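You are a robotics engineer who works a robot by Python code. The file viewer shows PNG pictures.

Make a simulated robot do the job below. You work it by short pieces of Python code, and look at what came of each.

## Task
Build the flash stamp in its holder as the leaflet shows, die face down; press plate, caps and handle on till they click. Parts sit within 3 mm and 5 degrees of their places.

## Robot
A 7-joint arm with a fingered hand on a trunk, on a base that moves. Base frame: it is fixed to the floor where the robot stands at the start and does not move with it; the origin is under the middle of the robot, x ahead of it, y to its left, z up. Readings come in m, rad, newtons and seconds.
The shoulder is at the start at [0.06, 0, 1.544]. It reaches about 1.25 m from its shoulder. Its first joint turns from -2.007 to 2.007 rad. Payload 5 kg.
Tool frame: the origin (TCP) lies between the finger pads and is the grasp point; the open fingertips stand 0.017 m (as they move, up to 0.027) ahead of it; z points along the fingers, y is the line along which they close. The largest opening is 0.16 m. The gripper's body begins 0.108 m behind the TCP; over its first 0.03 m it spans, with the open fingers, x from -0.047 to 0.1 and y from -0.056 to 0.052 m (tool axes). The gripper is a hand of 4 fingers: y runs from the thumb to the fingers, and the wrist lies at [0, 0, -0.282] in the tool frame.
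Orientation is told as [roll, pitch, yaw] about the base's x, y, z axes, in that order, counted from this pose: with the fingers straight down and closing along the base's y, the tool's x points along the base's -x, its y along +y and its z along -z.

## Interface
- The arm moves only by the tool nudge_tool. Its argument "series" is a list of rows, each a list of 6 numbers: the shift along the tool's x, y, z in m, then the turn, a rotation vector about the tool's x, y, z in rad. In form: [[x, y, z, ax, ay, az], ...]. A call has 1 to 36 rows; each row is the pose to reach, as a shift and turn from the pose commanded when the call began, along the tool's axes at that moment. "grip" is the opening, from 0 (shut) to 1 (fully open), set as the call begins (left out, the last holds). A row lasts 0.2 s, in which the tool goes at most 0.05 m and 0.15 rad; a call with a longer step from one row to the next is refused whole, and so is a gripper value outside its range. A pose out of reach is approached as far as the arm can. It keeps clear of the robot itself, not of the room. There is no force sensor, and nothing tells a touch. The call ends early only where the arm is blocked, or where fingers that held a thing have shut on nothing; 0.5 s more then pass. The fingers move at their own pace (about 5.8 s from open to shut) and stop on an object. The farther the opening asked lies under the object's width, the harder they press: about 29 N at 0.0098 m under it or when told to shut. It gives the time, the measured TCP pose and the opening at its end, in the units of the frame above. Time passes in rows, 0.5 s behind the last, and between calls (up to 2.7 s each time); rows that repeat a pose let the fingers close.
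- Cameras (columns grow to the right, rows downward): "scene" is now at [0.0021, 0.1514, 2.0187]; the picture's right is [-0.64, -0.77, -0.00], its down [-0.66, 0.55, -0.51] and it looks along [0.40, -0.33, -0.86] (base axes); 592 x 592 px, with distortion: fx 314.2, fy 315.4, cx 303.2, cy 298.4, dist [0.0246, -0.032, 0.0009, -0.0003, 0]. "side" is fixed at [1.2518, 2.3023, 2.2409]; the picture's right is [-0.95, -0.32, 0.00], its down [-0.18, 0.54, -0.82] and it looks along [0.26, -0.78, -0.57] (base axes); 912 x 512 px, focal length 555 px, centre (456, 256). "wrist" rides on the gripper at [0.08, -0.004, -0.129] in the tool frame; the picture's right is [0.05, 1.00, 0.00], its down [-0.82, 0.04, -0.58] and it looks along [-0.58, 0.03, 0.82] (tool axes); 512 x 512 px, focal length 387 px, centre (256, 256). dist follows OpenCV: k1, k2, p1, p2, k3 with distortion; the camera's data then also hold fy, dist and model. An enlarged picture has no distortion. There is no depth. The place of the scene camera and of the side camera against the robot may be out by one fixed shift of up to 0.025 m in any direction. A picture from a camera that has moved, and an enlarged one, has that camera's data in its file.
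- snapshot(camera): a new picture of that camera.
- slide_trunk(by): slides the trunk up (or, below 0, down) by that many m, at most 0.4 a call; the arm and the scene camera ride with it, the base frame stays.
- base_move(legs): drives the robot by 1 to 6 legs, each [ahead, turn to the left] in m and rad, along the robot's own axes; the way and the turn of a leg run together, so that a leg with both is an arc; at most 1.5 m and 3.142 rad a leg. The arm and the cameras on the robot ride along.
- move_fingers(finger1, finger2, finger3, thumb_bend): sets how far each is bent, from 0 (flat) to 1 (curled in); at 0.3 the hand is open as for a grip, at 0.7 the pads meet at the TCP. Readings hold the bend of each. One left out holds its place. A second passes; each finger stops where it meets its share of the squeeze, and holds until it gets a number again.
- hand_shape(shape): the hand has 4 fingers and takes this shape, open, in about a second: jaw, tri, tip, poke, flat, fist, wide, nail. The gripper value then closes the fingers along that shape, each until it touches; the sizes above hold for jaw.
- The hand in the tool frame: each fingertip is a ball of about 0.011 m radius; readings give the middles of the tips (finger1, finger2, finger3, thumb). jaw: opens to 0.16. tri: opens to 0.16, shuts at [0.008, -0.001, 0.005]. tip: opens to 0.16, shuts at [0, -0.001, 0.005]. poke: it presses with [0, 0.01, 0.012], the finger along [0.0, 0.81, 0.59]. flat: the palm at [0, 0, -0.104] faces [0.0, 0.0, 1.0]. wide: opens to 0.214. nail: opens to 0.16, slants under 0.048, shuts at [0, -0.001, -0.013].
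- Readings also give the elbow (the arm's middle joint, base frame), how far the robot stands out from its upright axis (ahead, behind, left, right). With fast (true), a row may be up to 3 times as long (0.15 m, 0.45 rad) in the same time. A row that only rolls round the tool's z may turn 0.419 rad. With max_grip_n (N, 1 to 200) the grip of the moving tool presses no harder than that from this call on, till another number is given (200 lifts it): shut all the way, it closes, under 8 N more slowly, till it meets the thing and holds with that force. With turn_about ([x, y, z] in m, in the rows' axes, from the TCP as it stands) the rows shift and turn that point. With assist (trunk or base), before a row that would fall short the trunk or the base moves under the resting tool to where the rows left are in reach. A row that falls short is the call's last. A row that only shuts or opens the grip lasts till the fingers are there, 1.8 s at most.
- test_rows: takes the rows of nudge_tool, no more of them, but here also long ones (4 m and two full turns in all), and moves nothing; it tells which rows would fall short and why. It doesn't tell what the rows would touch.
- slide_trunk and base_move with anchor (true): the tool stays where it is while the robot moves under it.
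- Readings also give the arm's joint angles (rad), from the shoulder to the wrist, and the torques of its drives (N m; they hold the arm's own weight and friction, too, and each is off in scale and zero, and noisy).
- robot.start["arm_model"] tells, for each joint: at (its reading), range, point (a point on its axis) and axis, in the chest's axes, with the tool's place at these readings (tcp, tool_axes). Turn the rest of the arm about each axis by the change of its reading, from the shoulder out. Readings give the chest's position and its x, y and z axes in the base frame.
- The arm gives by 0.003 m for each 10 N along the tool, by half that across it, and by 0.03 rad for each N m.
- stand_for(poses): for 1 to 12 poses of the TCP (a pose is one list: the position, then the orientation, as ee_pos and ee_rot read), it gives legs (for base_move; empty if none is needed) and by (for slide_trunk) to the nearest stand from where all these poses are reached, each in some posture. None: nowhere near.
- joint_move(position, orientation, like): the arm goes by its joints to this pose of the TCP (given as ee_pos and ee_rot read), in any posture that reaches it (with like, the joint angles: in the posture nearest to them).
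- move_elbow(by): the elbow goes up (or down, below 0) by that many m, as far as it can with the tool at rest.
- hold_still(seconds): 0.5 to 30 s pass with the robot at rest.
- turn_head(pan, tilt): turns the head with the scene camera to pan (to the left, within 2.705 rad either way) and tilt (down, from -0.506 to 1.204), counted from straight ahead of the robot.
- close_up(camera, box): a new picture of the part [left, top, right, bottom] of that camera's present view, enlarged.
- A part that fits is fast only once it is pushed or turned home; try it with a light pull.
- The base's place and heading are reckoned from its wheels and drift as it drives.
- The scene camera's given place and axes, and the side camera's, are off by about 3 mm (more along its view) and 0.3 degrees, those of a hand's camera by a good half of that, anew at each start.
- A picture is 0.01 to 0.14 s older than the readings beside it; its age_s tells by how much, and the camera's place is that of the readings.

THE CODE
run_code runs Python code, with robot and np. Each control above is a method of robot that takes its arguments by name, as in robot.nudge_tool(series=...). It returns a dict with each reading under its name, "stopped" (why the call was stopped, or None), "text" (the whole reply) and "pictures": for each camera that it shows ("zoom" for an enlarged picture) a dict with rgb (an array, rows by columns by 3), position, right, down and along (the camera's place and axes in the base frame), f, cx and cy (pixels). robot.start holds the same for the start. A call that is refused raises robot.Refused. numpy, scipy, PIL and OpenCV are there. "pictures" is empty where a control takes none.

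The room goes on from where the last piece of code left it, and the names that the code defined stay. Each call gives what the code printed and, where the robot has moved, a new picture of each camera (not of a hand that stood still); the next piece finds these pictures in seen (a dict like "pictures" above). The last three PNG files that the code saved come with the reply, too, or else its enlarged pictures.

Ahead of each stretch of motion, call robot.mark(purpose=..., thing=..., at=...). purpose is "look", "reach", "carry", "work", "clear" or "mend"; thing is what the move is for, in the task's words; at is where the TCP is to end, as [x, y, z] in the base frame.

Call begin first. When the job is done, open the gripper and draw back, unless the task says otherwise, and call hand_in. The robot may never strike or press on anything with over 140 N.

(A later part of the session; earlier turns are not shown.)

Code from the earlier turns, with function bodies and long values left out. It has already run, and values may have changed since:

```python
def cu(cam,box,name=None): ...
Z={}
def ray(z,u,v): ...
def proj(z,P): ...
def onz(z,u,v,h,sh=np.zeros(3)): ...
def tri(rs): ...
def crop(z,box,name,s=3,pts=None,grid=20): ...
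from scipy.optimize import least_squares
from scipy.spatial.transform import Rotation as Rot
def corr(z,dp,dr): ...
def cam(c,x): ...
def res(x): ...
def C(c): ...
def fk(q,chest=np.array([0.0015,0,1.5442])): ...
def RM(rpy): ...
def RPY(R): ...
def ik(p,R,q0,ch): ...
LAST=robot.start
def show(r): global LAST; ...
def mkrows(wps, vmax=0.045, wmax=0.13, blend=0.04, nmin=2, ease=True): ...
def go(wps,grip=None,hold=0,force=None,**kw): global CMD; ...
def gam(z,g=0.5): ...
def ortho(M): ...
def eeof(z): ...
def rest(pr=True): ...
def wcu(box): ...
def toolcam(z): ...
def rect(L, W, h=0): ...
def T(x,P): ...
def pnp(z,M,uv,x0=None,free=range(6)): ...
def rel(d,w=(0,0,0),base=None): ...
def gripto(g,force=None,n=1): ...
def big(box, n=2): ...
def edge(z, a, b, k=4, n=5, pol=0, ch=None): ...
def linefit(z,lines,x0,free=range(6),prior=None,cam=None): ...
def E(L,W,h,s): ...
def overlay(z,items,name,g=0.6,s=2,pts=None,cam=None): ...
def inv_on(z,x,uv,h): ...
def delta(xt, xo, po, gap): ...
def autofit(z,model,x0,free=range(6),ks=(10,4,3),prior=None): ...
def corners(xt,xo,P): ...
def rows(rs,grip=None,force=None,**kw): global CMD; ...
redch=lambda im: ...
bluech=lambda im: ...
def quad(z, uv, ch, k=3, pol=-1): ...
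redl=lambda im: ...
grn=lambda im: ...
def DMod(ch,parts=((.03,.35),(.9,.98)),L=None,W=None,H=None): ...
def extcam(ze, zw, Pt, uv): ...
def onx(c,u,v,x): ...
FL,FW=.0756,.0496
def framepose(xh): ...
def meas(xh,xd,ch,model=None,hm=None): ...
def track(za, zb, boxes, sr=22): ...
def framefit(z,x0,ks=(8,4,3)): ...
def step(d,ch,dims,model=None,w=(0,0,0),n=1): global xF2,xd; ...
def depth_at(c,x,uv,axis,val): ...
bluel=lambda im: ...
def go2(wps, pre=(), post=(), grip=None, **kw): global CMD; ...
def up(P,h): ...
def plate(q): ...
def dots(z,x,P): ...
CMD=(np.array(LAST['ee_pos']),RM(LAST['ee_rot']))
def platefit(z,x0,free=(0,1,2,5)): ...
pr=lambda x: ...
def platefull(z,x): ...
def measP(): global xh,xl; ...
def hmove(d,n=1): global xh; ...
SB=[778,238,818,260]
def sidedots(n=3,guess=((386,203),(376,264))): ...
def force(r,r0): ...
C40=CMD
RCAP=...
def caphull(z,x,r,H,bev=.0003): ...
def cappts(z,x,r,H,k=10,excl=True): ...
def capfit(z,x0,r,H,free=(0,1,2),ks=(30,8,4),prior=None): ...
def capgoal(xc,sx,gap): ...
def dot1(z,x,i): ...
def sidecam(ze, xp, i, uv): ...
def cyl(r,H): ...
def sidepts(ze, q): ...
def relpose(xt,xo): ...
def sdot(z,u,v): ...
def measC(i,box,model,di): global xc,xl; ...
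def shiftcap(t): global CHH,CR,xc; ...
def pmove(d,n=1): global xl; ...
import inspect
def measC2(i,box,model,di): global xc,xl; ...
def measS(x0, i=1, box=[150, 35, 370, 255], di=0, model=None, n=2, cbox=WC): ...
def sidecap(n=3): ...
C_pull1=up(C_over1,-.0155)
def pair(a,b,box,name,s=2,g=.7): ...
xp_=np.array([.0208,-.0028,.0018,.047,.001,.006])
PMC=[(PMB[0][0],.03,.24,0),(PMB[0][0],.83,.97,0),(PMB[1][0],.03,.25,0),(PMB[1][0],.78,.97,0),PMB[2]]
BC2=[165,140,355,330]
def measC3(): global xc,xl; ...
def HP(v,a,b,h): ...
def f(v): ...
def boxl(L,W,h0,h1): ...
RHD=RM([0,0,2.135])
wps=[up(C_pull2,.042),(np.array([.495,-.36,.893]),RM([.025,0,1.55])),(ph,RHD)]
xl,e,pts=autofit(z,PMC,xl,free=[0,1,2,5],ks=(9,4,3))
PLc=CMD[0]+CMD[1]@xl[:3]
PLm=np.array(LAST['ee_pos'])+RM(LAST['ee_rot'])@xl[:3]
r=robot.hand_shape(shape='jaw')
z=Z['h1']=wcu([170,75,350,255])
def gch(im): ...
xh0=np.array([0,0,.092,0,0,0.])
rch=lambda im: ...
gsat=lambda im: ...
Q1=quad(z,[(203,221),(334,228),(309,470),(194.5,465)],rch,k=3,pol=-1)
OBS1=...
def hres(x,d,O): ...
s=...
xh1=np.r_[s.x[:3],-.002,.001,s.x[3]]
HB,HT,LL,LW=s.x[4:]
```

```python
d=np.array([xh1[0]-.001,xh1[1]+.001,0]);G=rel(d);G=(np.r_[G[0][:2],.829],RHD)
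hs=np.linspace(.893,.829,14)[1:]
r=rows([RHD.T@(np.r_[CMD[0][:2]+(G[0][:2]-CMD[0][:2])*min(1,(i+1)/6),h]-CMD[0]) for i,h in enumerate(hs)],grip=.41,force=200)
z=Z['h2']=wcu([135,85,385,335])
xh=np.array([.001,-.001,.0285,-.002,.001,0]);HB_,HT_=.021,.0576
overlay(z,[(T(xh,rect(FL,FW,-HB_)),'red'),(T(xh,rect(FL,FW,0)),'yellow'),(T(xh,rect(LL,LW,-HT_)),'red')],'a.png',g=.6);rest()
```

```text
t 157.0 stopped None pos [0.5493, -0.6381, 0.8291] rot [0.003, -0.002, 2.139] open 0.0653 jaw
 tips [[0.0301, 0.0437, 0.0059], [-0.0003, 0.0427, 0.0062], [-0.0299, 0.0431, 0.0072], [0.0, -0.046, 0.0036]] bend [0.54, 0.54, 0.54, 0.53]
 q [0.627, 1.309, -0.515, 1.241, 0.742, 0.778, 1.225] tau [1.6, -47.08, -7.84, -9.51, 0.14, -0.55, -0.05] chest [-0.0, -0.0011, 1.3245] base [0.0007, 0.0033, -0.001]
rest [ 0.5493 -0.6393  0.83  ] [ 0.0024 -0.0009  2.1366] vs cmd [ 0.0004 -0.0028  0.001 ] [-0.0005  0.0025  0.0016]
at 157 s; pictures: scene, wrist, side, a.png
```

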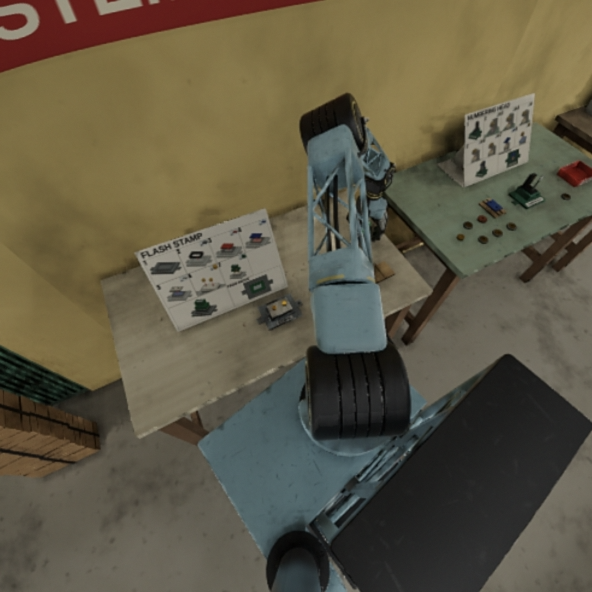

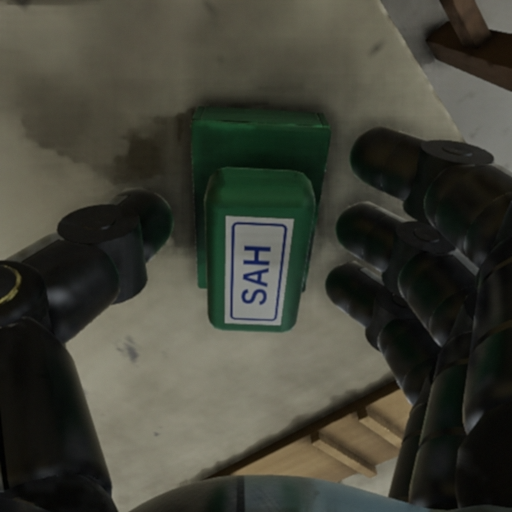

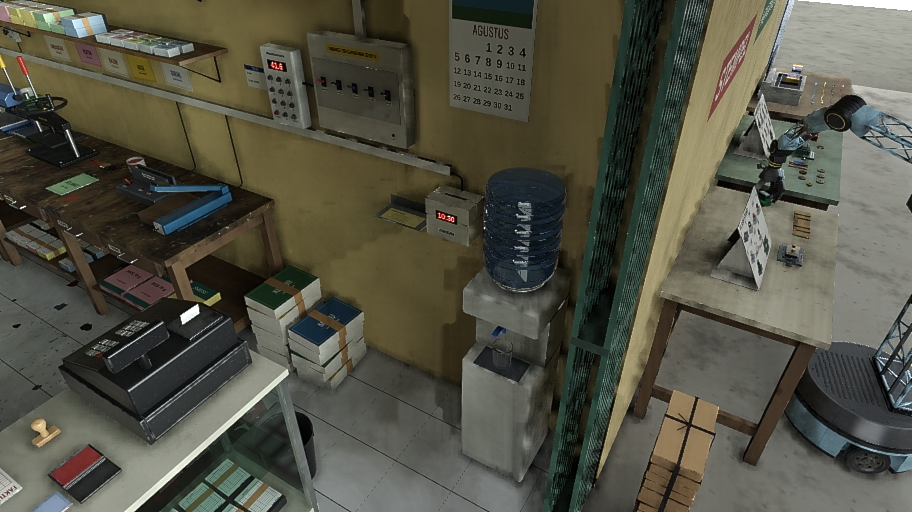

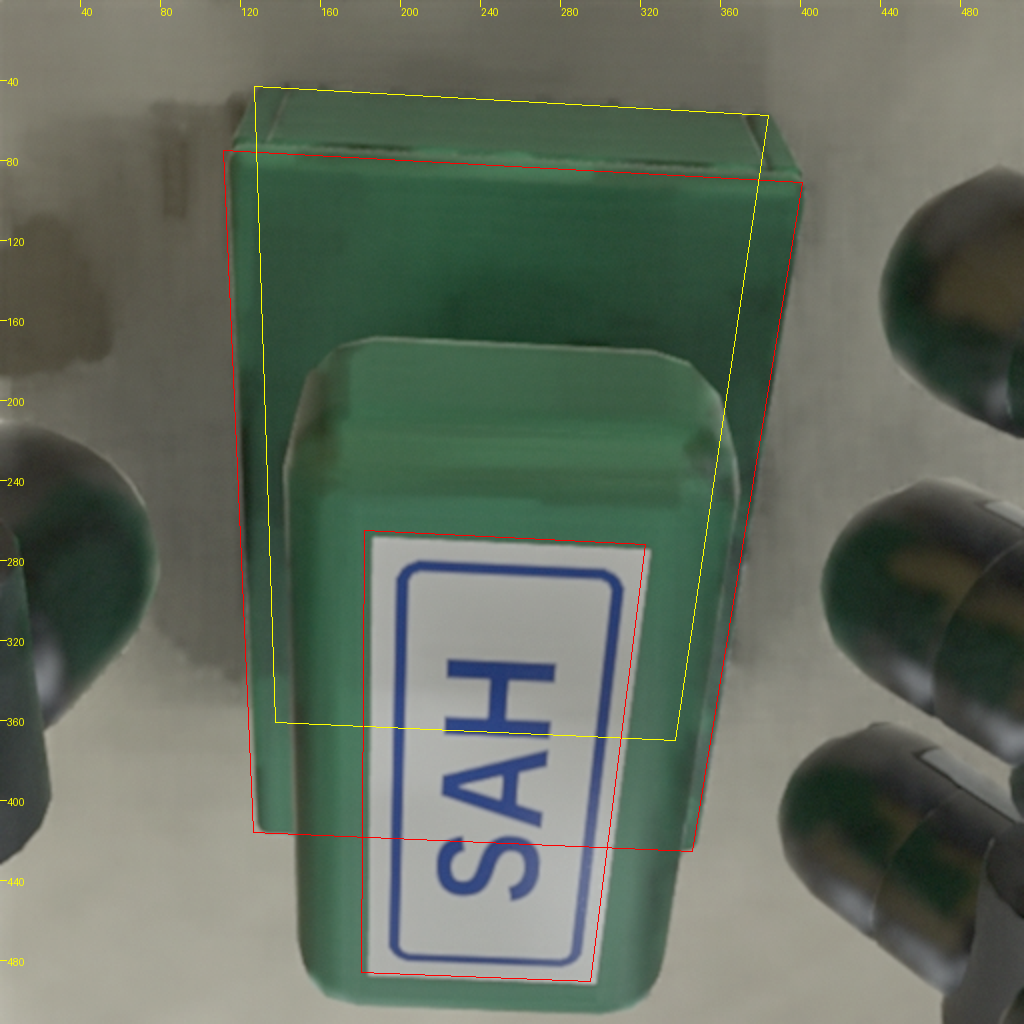

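```python
Q2=quad(z,[(186.5,267.5),(325,274.5),(297.5,491),(184,486.5)],rch,k=3,pol=-1)
OBS2=dict(z=z,Q=Q2,L=edge(z,(115,90),(128,405),k=3,n=8,ch=gsat),R=edge(z,(399,105),(378,215),k=3,n=5,ch=gsat),
 B=edge(z,(133,416),(144,416.5),k=3,n=1,ch=gsat),T=edge(z,(145,44),(370,56),k=3,n=6,ch=gsat))
def f(v): return hres(np.r_[v[:3],v[12:14],v[3]],v[8:12],OBS1)+hres(np.r_[v[4:7],v[12:14],v[7]],v[8:12],OBS2)+list((v[12:14]-[-.002,.001])*300)
s=least_squares(f,[0,0,.092,0,0,0,.029,0,HB,HT,LL,LW,0,0],x_scale=.01,loss='soft_l1');print(s.x*1000,np.sqrt(np.mean(s.fun**2)))
G2=(np.r_[CMD[0][:2],.8195],RHD);r0=LAST
r=go([G2],nmin=2,grip=.36);print(force(r,r0))
r=gripto(0.2);print(force(r,r0))
z=Z['h3']=wcu([125,85,395,355]);overlay(z,[],'a.png',g=.6)
ze=cu('side',[748,186,784,210]);overlay(ze,[],'b.png',g=.6,s=1)
```

```text
[-3.403   2.1367 94.4781 -0.3188  0.4848 -0.6058 31.2873 -0.4904 23.5178 60.2366 44.4655 20.309  -0.4148  0.3548] 0.24210761839043496
t 158.5 stopped None pos [0.5492, -0.6383, 0.8204] rot [0.003, -0.002, 2.139] open 0.0567 jaw
 tips [[0.0302, 0.04, 0.0068], [-0.0006, 0.0397, 0.0072], [-0.0301, 0.0385, 0.0065], [-0.0001, -0.0413, 0.004]] bend [0.55, 0.55, 0.56, 0.56]
 q [0.63, 1.321, -0.51, 1.236, 0.744, 0.77, 1.223] tau [3.46, -47.45, -7.28, -9.93, 0.3, -0.41, -0.22] chest [-0.0, -0.0011, 1.3245] base [0.0007, 0.0033, -0.001]
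 rows 2 err [ 0.0003 -0.0018  0.0009] [0.0001 0.0036 0.004 ]
[-0.1893 -1.1027 -0.179 ]
t 159.7 stopped None pos [0.5495, -0.6383, 0.8202] rot [0.003, -0.002, 2.139] open 0.0454 jaw
 tips [[0.0298, 0.0328, 0.0062], [0.0, 0.0328, 0.0053], [-0.0298, 0.0332, 0.0066], [-0.0002, -0.0332, 0.0039]] bend [0.59, 0.59, 0.59, 0.59]
 q [0.63, 1.323, -0.51, 1.236, 0.744, 0.77, 1.223] tau [2.86, -46.99, -9.15, -9.82, 0.29, -0.39, -0.14] chest [0.0001, -0.0011, 1.3245] base [0.0007, 0.0033, -0.001]
[-0.7585 -1.5265 -0.1082]
at 160 s; pictures: scene, wrist, side, a.png, b.png
```

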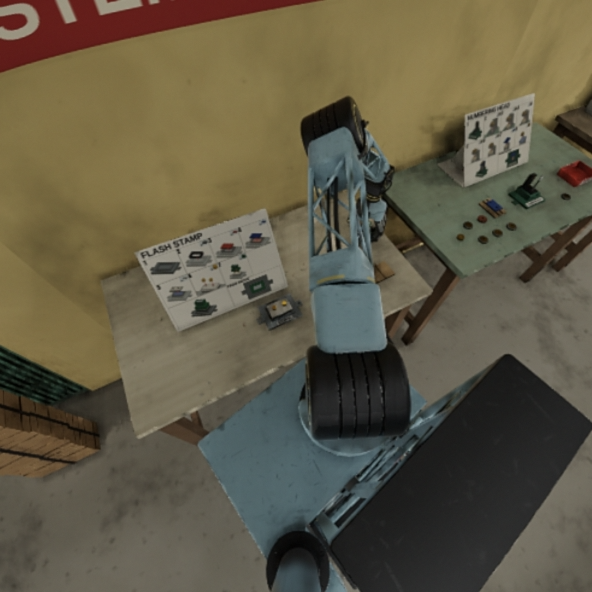

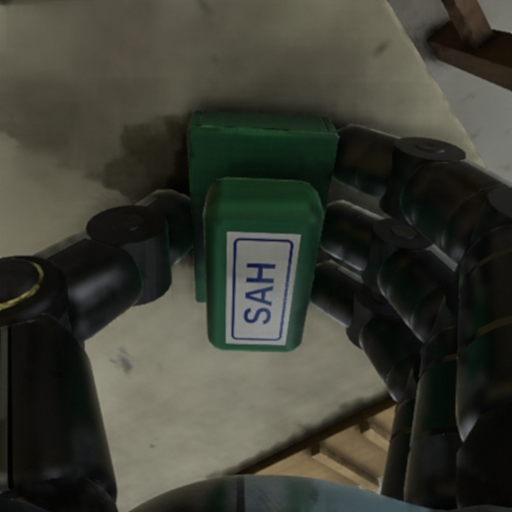

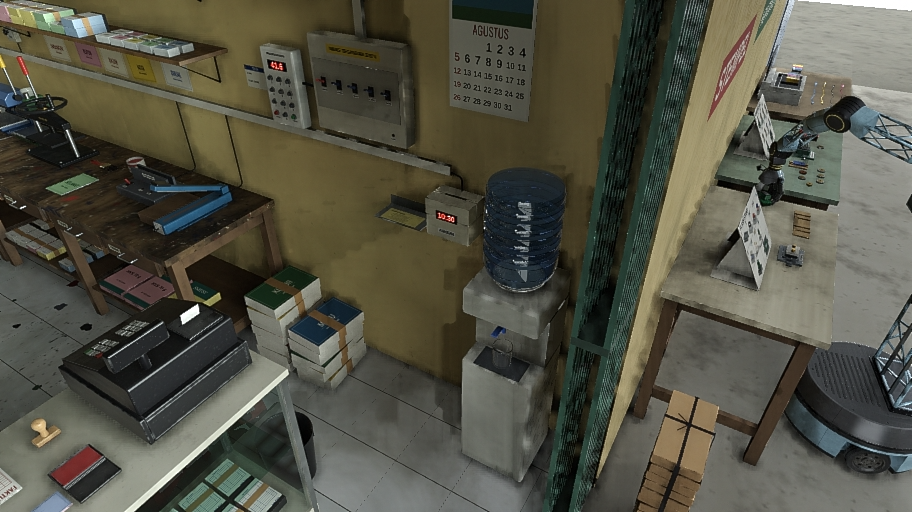

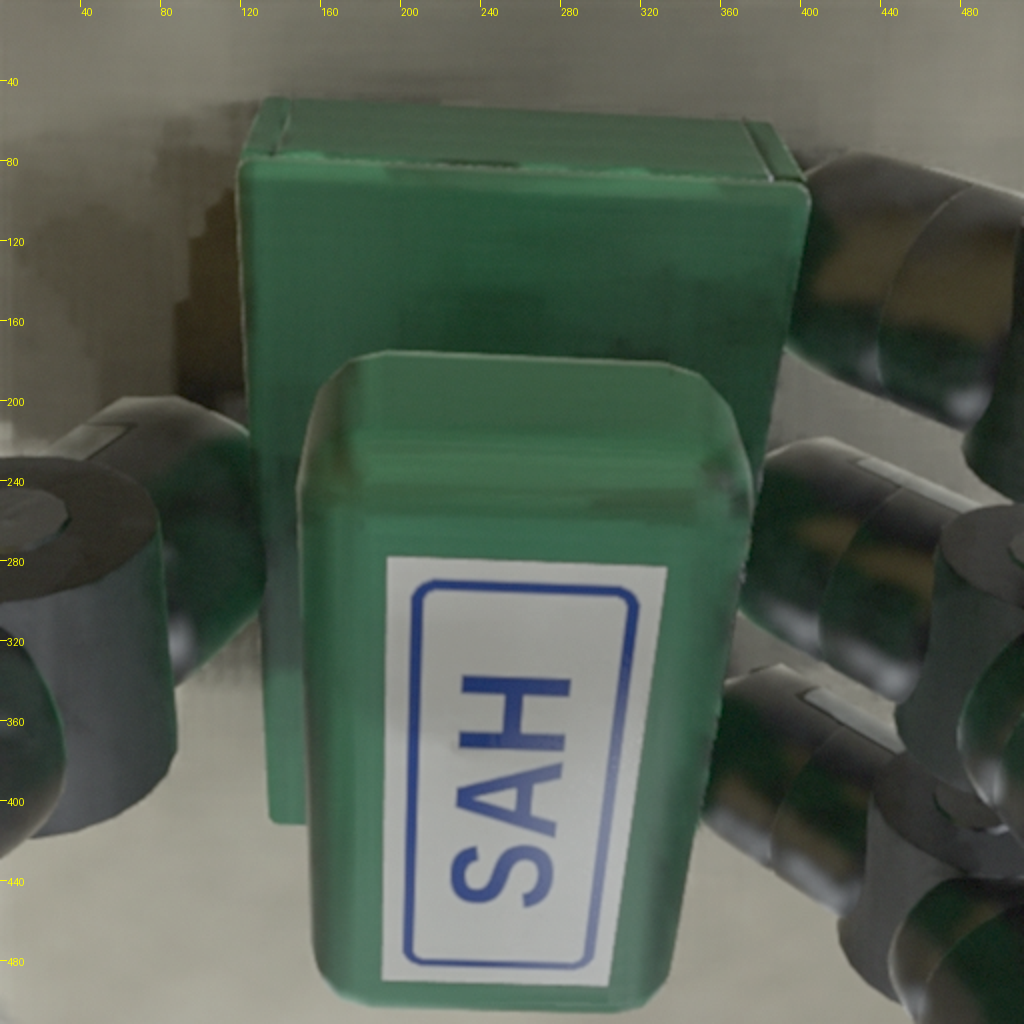

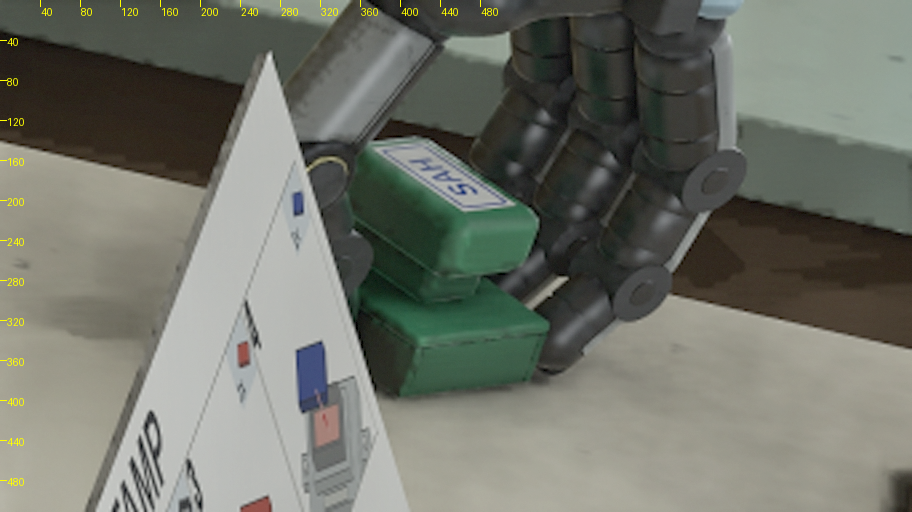

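```python
HD=s.x[8:12].copy()   # HB,HT,LL,LW in the fitted (silhouette) model
BH=[125,85,395,355]
def hobs(z,x,d,k=4):
    HB,HT,LL,LW=d;c=toolcam(z);O=dict(z=z,Q=quad(z,proj(c,T(x,rect(LL,LW,-HT))),rch,k=k,pol=-1))
    for key,h,t0,t1,n in(('L',-HB+.0005,.04,.36,4),('R',-HB+.0005,.2,.33,2),('B',-HB+.0007,.02,.06,1),('T',-.0004,.08,.92,6)):
        AB=E(FL,FW,h,key);a,b=proj(c,T(x,np.array([AB[0]+(AB[1]-AB[0])*t for t in(t0,t1)])));O[key]=edge(z,a,b,k=k,n=n,ch=gsat)
    AB=E(FL,FW,-HB+.0005,'L');a,b=proj(c,T(x,np.array([AB[0]+(AB[1]-AB[0])*t for t in(.7,.96)])));O['L']=np.r_[O['L'],edge(z,a,b,k=k,n=3,ch=gsat)]
    return O
def hfit(z,x,ks=(6,3)):
    for k in ks:
        O=hobs(z,x,HD,k);s=least_squares(lambda v:hres(v,HD,O),x,x_scale=.01,loss='soft_l1');x=s.x
    return x,np.sqrt(np.mean(s.fun**2)),O
def hov(z,x,O,name,extra=()):
    overlay(z,[(T(x,rect(FL,FW,-HD[0])),'red'),(T(x,rect(FL,FW,0)),'yellow'),(T(x,rect(HD[2],HD[3],-HD[1])),'red')]+list(extra),name,g=.6,pts=np.concatenate([O[k] for k in 'LRBT']))
x0,_=pnp(z,rect(HD[2],HD[3],-HD[1]),np.array([(193.5,278),(333.5,283.5),(304,493.5),(191,490)]),np.array([0,0,.021,0.02,0,0]),free=(0,1,2,5))
xh,e,O=hfit(z,x0,ks=(8,3));print(xh*1000,e);hov(z,xh,O,'a.png')
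```

```text
[ 1.5998 -0.465  20.7808 13.8319 -0.6598 -0.2031] 0.14700726974084194
at 160 s; pictures: a.png
```

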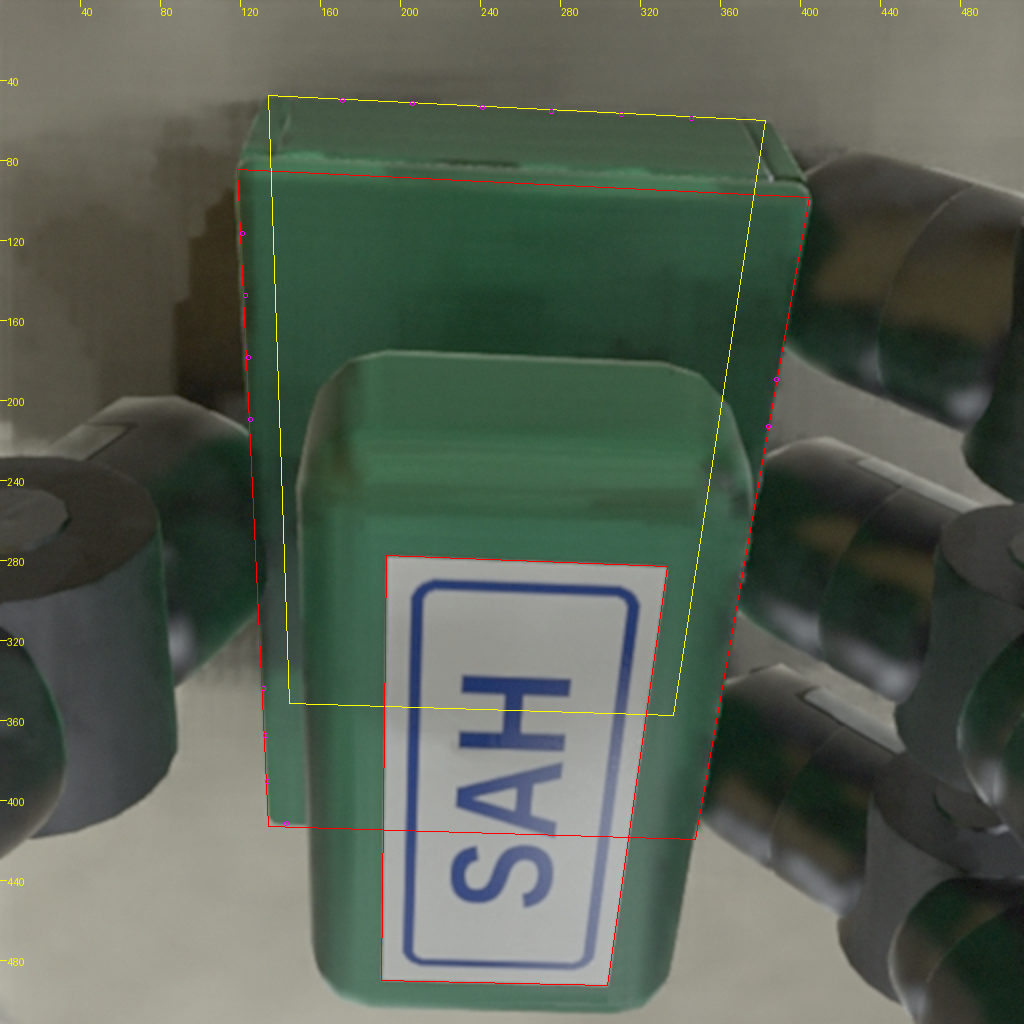

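```python
HBOT=np.array([.00035,0,-.0025])
PL=np.array([.4813,-.1446,.840]);RPL=RCAP@Rot.from_rotvec([.047,.001,.007]).as_matrix()
def hgoal(xh,gap):
    R=RPL@Rot.from_rotvec(xh[3:]).as_matrix().T;return (PL+[0,0,gap]-R@T(xh,HBOT),R)
robot.mark(purpose='carry',thing='handle',at=list(hgoal(xh,0)[0]))
w=hgoal(xh,.010);print(w[0],RPY(w[1]))
G=CMD
r=go2([up(G,.075),(np.array([.49,-.36,.905]),RM([0,0,1.5])),up(w,.035),up(w,.010)],pre=[up(G,.005),up(G,.016)],post=[up(w,.003),w],blend=.045)
z=Z['h4']=wcu(BH);xh,e,O=hfit(z,xh,ks=(8,3));print(xh*1000,e)
xl=np.r_[CMD[1].T@(PL-CMD[0]),Rot.from_matrix(CMD[1].T@RPL).as_rotvec()]
z2=Z['h4b']=wcu([165,50,365,250])
overlay(z2,[(T(xl,rect(FL,FW,0)),'red'),(T(xl,rect(FL,FW,.0057)),'blue')],'a.png',g=.6)
ze=Z['sd']=cu('side',SB);crop(gam(ze,.7),(220,180,520,430),'b.png',4)
```

```text
[ 0.4816 -0.1426  0.8683] [0.0168 0.0018 1.3528]
t 164.0 stopped None pos [0.4812, -0.1411, 0.8683] rot [0.02, 0.0, 1.36] open 0.0452 jaw
 tips [[0.0298, 0.0328, 0.0062], [0.0, 0.0328, 0.0053], [-0.0298, 0.0332, 0.0066], [-0.0002, -0.0332, 0.0039]] bend [0.59, 0.59, 0.59, 0.59]
 q [0.168, 0.887, -0.168, 2.274, 1.511, 0.127, 1.566] tau [2.09, -32.26, -1.96, -2.51, 0.03, -0.4, 0.0] chest [0.0005, 0.0006, 1.3256] base [0.0007, 0.0033, -0.001]
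 rows 19 err [-0.0004  0.0015  0.    ]
[ 1.6053 -0.5102 20.7422 12.884  -1.0322 -0.612 ] 0.20959902118624818
at 164 s; pictures: scene, wrist, side, a.png, b.png
```

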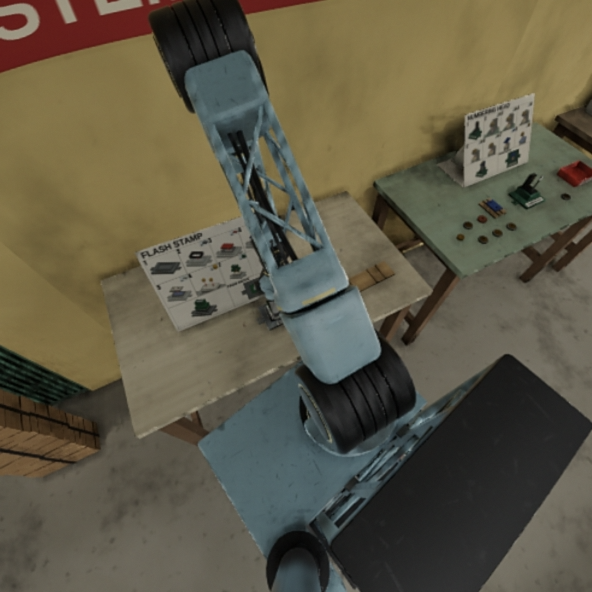

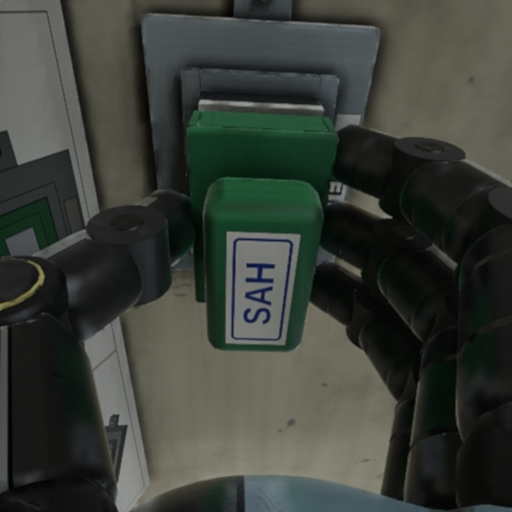

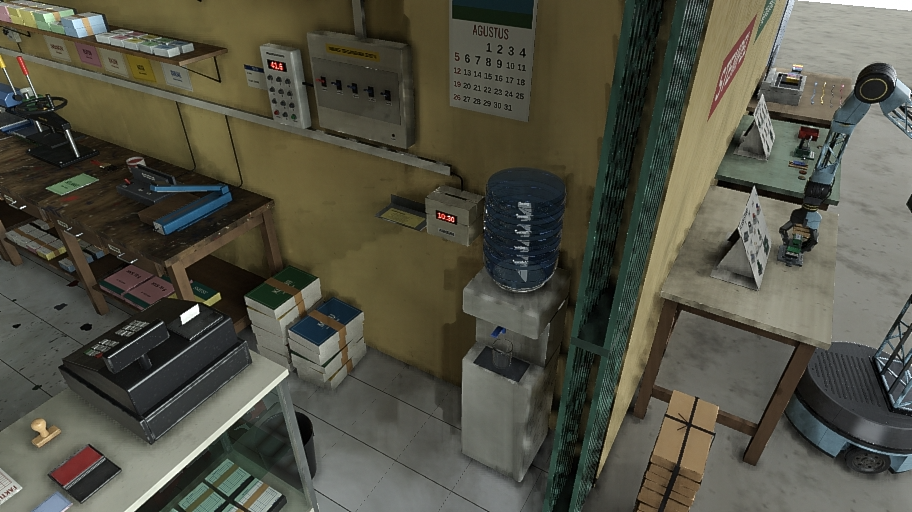

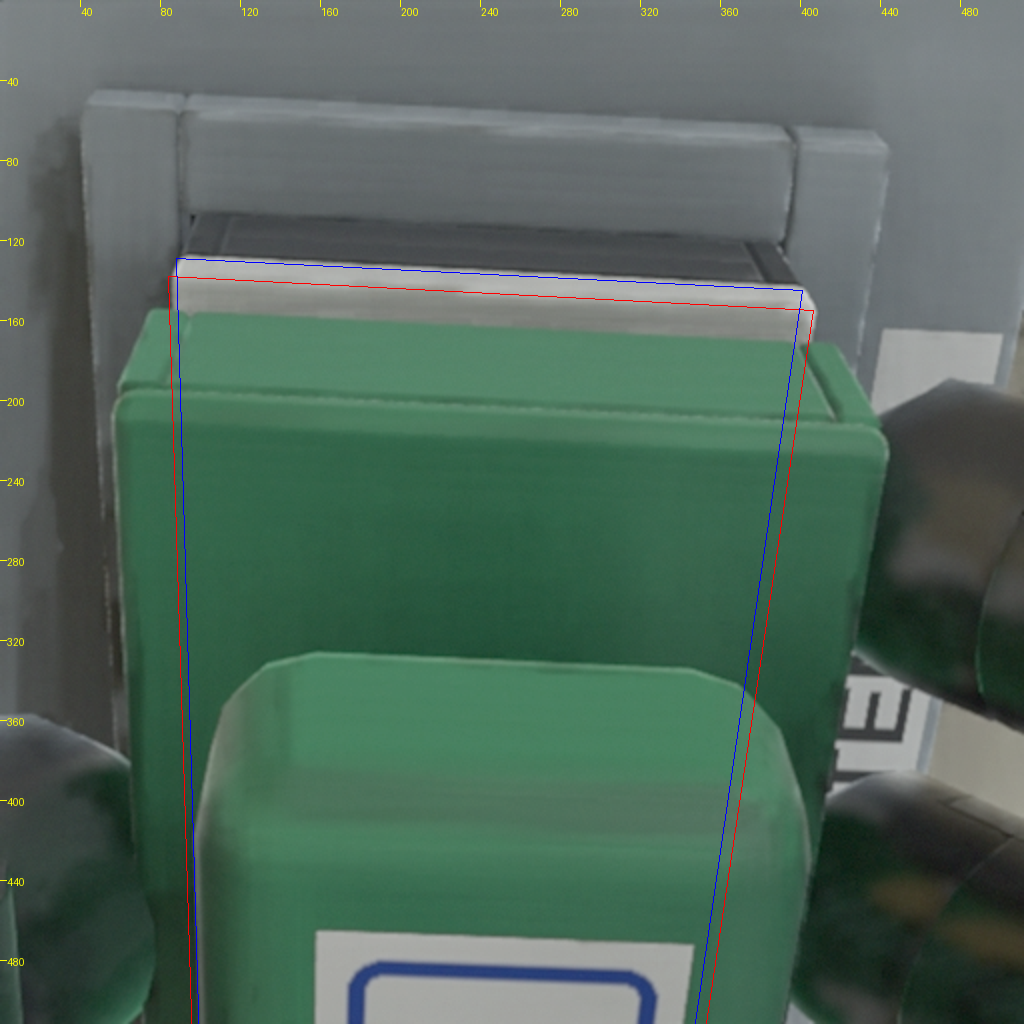

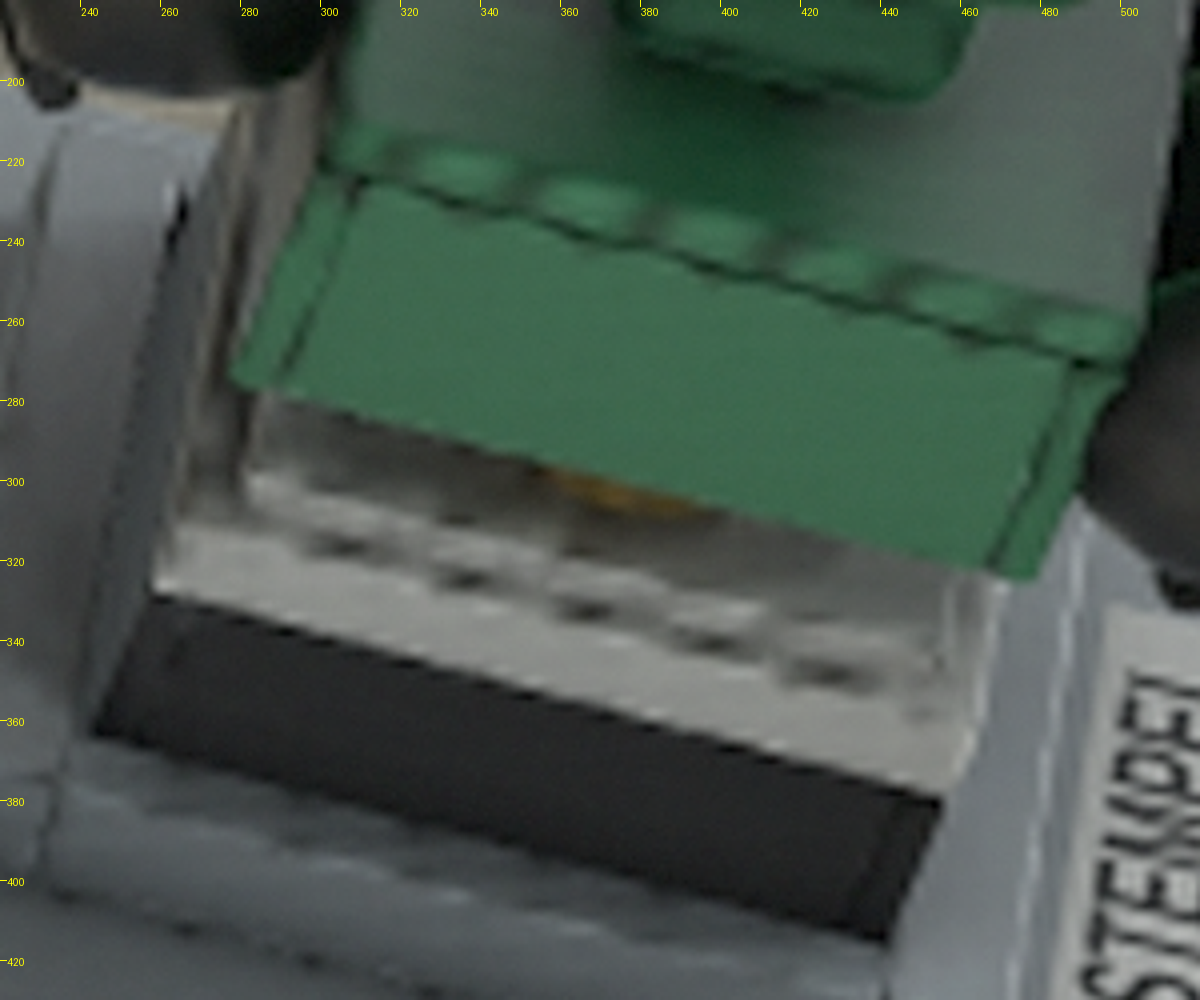

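```python
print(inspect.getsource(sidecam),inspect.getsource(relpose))
BP=[180,60,340,220]
def lres(c,AB,P):
    ab=proj(c,AB);d=ab[1]-ab[0];d/=np.linalg.norm(d);return list((P-ab[0])@[d[1],-d[0]])
def seg(c,z,AB,t0,t1,k,n,ch=None,pol=0):
    a,b=proj(c,np.array([AB[0]+(AB[1]-AB[0])*t for t in(t0,t1)]));return edge(z,a,b,k=k,n=n,ch=ch,pol=pol)
def V(sx,sy,h0,h1):return np.array([[sx*FL/2,sy*FW/2,h0],[sx*FL/2,sy*FW/2,h1]])
def scam(ze,off):
    Z['side_t']=ze;c=dict(C('side_t'));c['position']=RPL.T@(c['position']-PL)
    for k in('right','down','along'):c[k]=RPL.T@c[k]
    c['cx']=c['cx']+off[0];c['cy']=c['cy']+off[1];return c
c=scam(ze,(0,0));SOFF=np.array([(258,327),(456,380)]).mean(0)-proj(c,E(FL,FW,.0057,'B')).mean(0);print(SOFF,proj(c,E(FL,FW,.0057,'B'))+SOFF)
def measH(q0):
    # q: handle bottom in the plate frame (x,y,z,rx,ry,rz)
    global xl,SOFF
    z=wcu(BP);cw=toolcam(z);ze=cu('side',SB);hb=T(xh,HBOT)
    def PLT(v):
        Rp=Rot.from_rotvec(xh[3:])*Rot.from_rotvec(np.r_[q0[3:5],v[3]]).inv();return np.r_[hb+[v[4],v[5],0]-Rp.apply(v[:3]),Rp.as_rotvec()]
    def items(v):
        q=np.r_[v[:3],q0[3:5],v[3]];p=PLT(v);cs=scam(ze,v[6:8]*1000)
        return [(cw,z,T(p,E(FL,FW,.0057,'T')),.08,.92,6,None,1),(cw,z,T(p,E(FL,FW,.0004,'L')),.008,.02,1,None,1),(cw,z,T(p,E(FL,FW,.0004,'R')),.008,.02,1,None,1),
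          (cw,z,T(p,T(q,E(FL,FW,0,'T'))),.1,.9,6,gsat,1),(cw,z,T(p,T(q,V(1,-1,0,-.018))),.2,.9,2,gsat,1),(cw,z,T(p,T(q,V(1,1,0,-.018))),.2,.9,2,gsat,1),
          (cs,ze,E(FL,FW,.0057,'B'),.08,.92,5,None,1),(cs,ze,V(-1,1,.006,.017),.1,.9,2,None,1),
          (cs,ze,T(q,E(FL,FW,0,'B')),.08,.92,5,gsat,1),(cs,ze,T(q,V(-1,1,0,-.018)),.1,.6,2,gsat,1)]
    v=np.r_[q0[:3],q0[5],0,0,SOFF/1000]
    for k in(9,4,3):
        ob=[seg(c,zz,AB,t0,t1,k,n,ch) for c,zz,AB,t0,t1,n,ch,w in items(v)]
        s=least_squares(lambda v:sum([lres(it[0],it[2],P) for it,P in zip(items(v),ob)],[]),v,x_scale=.001,loss='soft_l1');v=s.x
    xl=PLT(v);print('handle in plate frame mm/mrad',v[:4]*1000,'nuis',v[4:]*1000,'rms',np.sqrt(np.mean(s.fun**2)))
    overlay(z,[],'a.png',g=.6,pts=np.concatenate(ob[:6]));crop(gam(ze,.7),(220,180,520,430),'b.png',4,pts=np.concatenate(ob[6:]))
    return np.r_[v[:3],q0[3:5],v[3]]
q=measH(np.array([0,0,-.010,0,0,0.]));q=measH(q);rest()
```

```text
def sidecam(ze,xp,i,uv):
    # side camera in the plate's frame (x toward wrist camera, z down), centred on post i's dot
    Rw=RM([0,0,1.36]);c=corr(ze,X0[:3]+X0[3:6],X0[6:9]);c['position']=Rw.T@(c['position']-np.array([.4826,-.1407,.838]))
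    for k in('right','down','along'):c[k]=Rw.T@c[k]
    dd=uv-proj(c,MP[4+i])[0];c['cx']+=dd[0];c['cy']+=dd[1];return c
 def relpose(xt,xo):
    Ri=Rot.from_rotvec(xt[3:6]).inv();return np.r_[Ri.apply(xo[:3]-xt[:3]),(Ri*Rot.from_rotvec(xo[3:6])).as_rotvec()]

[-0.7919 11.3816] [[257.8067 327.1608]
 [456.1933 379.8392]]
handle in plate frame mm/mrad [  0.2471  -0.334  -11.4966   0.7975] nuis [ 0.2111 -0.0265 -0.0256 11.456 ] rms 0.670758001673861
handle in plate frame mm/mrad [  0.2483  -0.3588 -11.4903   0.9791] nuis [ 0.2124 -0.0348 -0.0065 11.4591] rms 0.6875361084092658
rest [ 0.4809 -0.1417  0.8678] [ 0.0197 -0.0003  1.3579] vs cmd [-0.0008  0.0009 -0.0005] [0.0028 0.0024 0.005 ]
at 164 s; pictures: a.png, b.png
```

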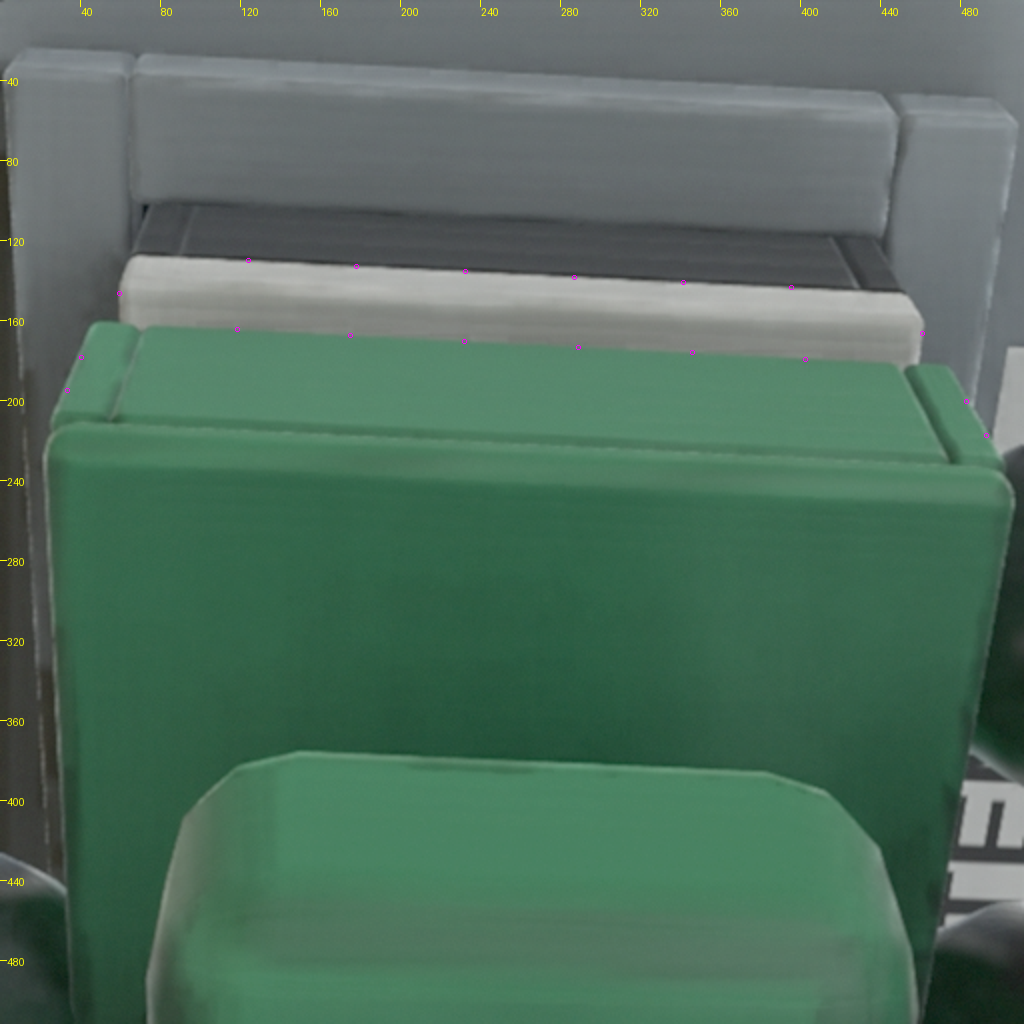

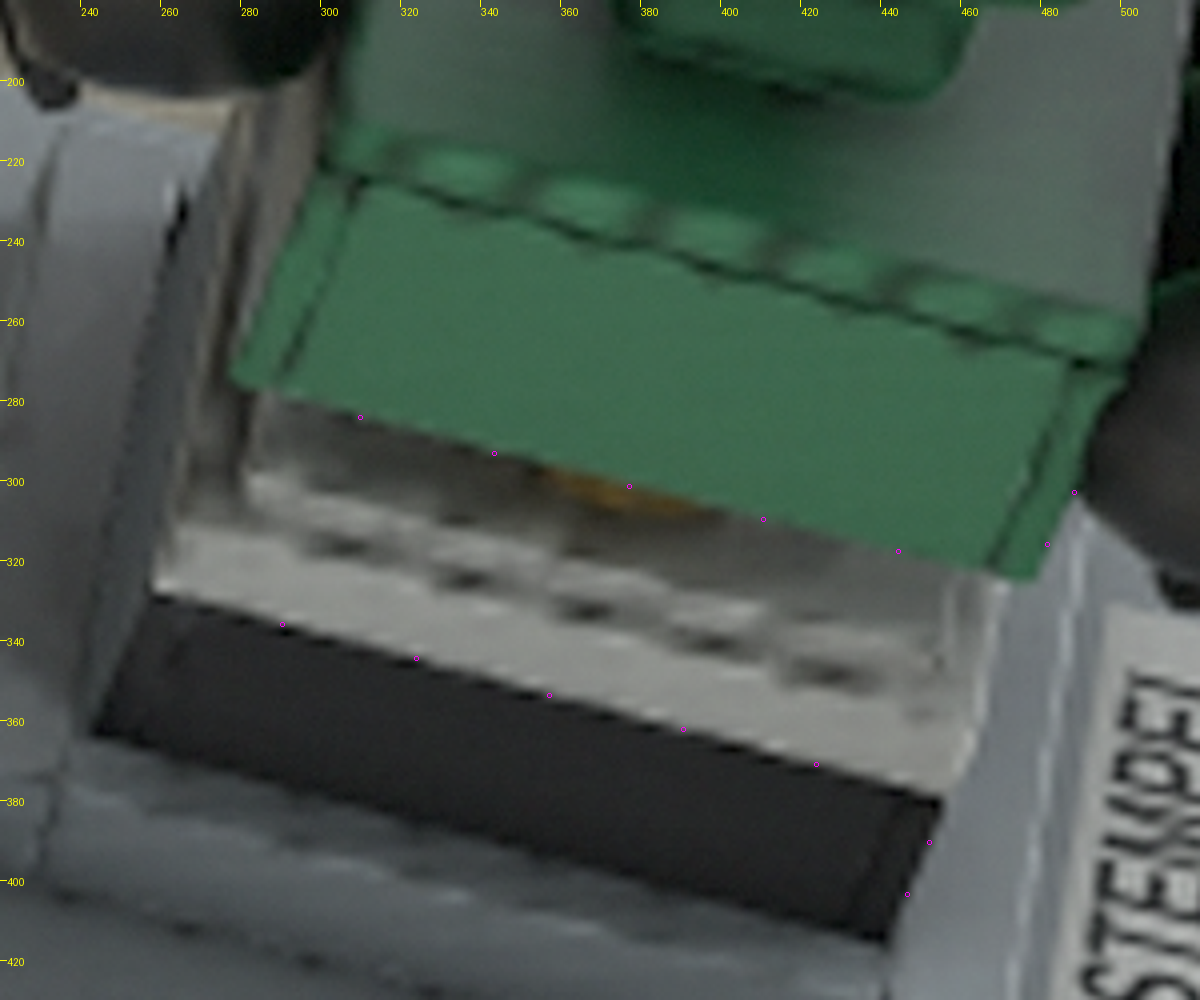

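```python
def hstep(d,n=1):
    global q
    d=np.array(d,float);D=Rot.from_rotvec(xl[3:6]).apply(d);r=rows([D*(i+1)/n for i in range(n)]);q=q.copy();q[:3]+=d;return r
r0=LAST
r=hstep([0,.0002,.0066],2);print(force(r,r0));q=measH(q)
```

```text
t 164.9 stopped None pos [0.4814, -0.1427, 0.8622] rot [0.021, 0.0, 1.357] open 0.0452 jaw
 tips [[0.0298, 0.0328, 0.0062], [0.0, 0.0328, 0.0053], [-0.0298, 0.0332, 0.0066], [-0.0002, -0.0332, 0.0039]] bend [0.59, 0.59, 0.59, 0.59]
 q [0.117, 0.908, -0.22, 2.269, 1.585, 0.173, 1.511] tau [1.24, -33.08, -1.85, -1.0, 0.06, -0.45, -0.14] chest [0.0008, 0.0001, 1.3234] base [0.0007, 0.0033, -0.001]
[-1.8771  1.4186  4.1285]
handle in plate frame mm/mrad [ 0.234  -0.3207 -5.0568  2.833 ] nuis [ 0.192  -0.0195  0.033  11.4273] rms 0.7038545766491632
at 165 s; pictures: scene, wrist, side, a.png, b.png
```

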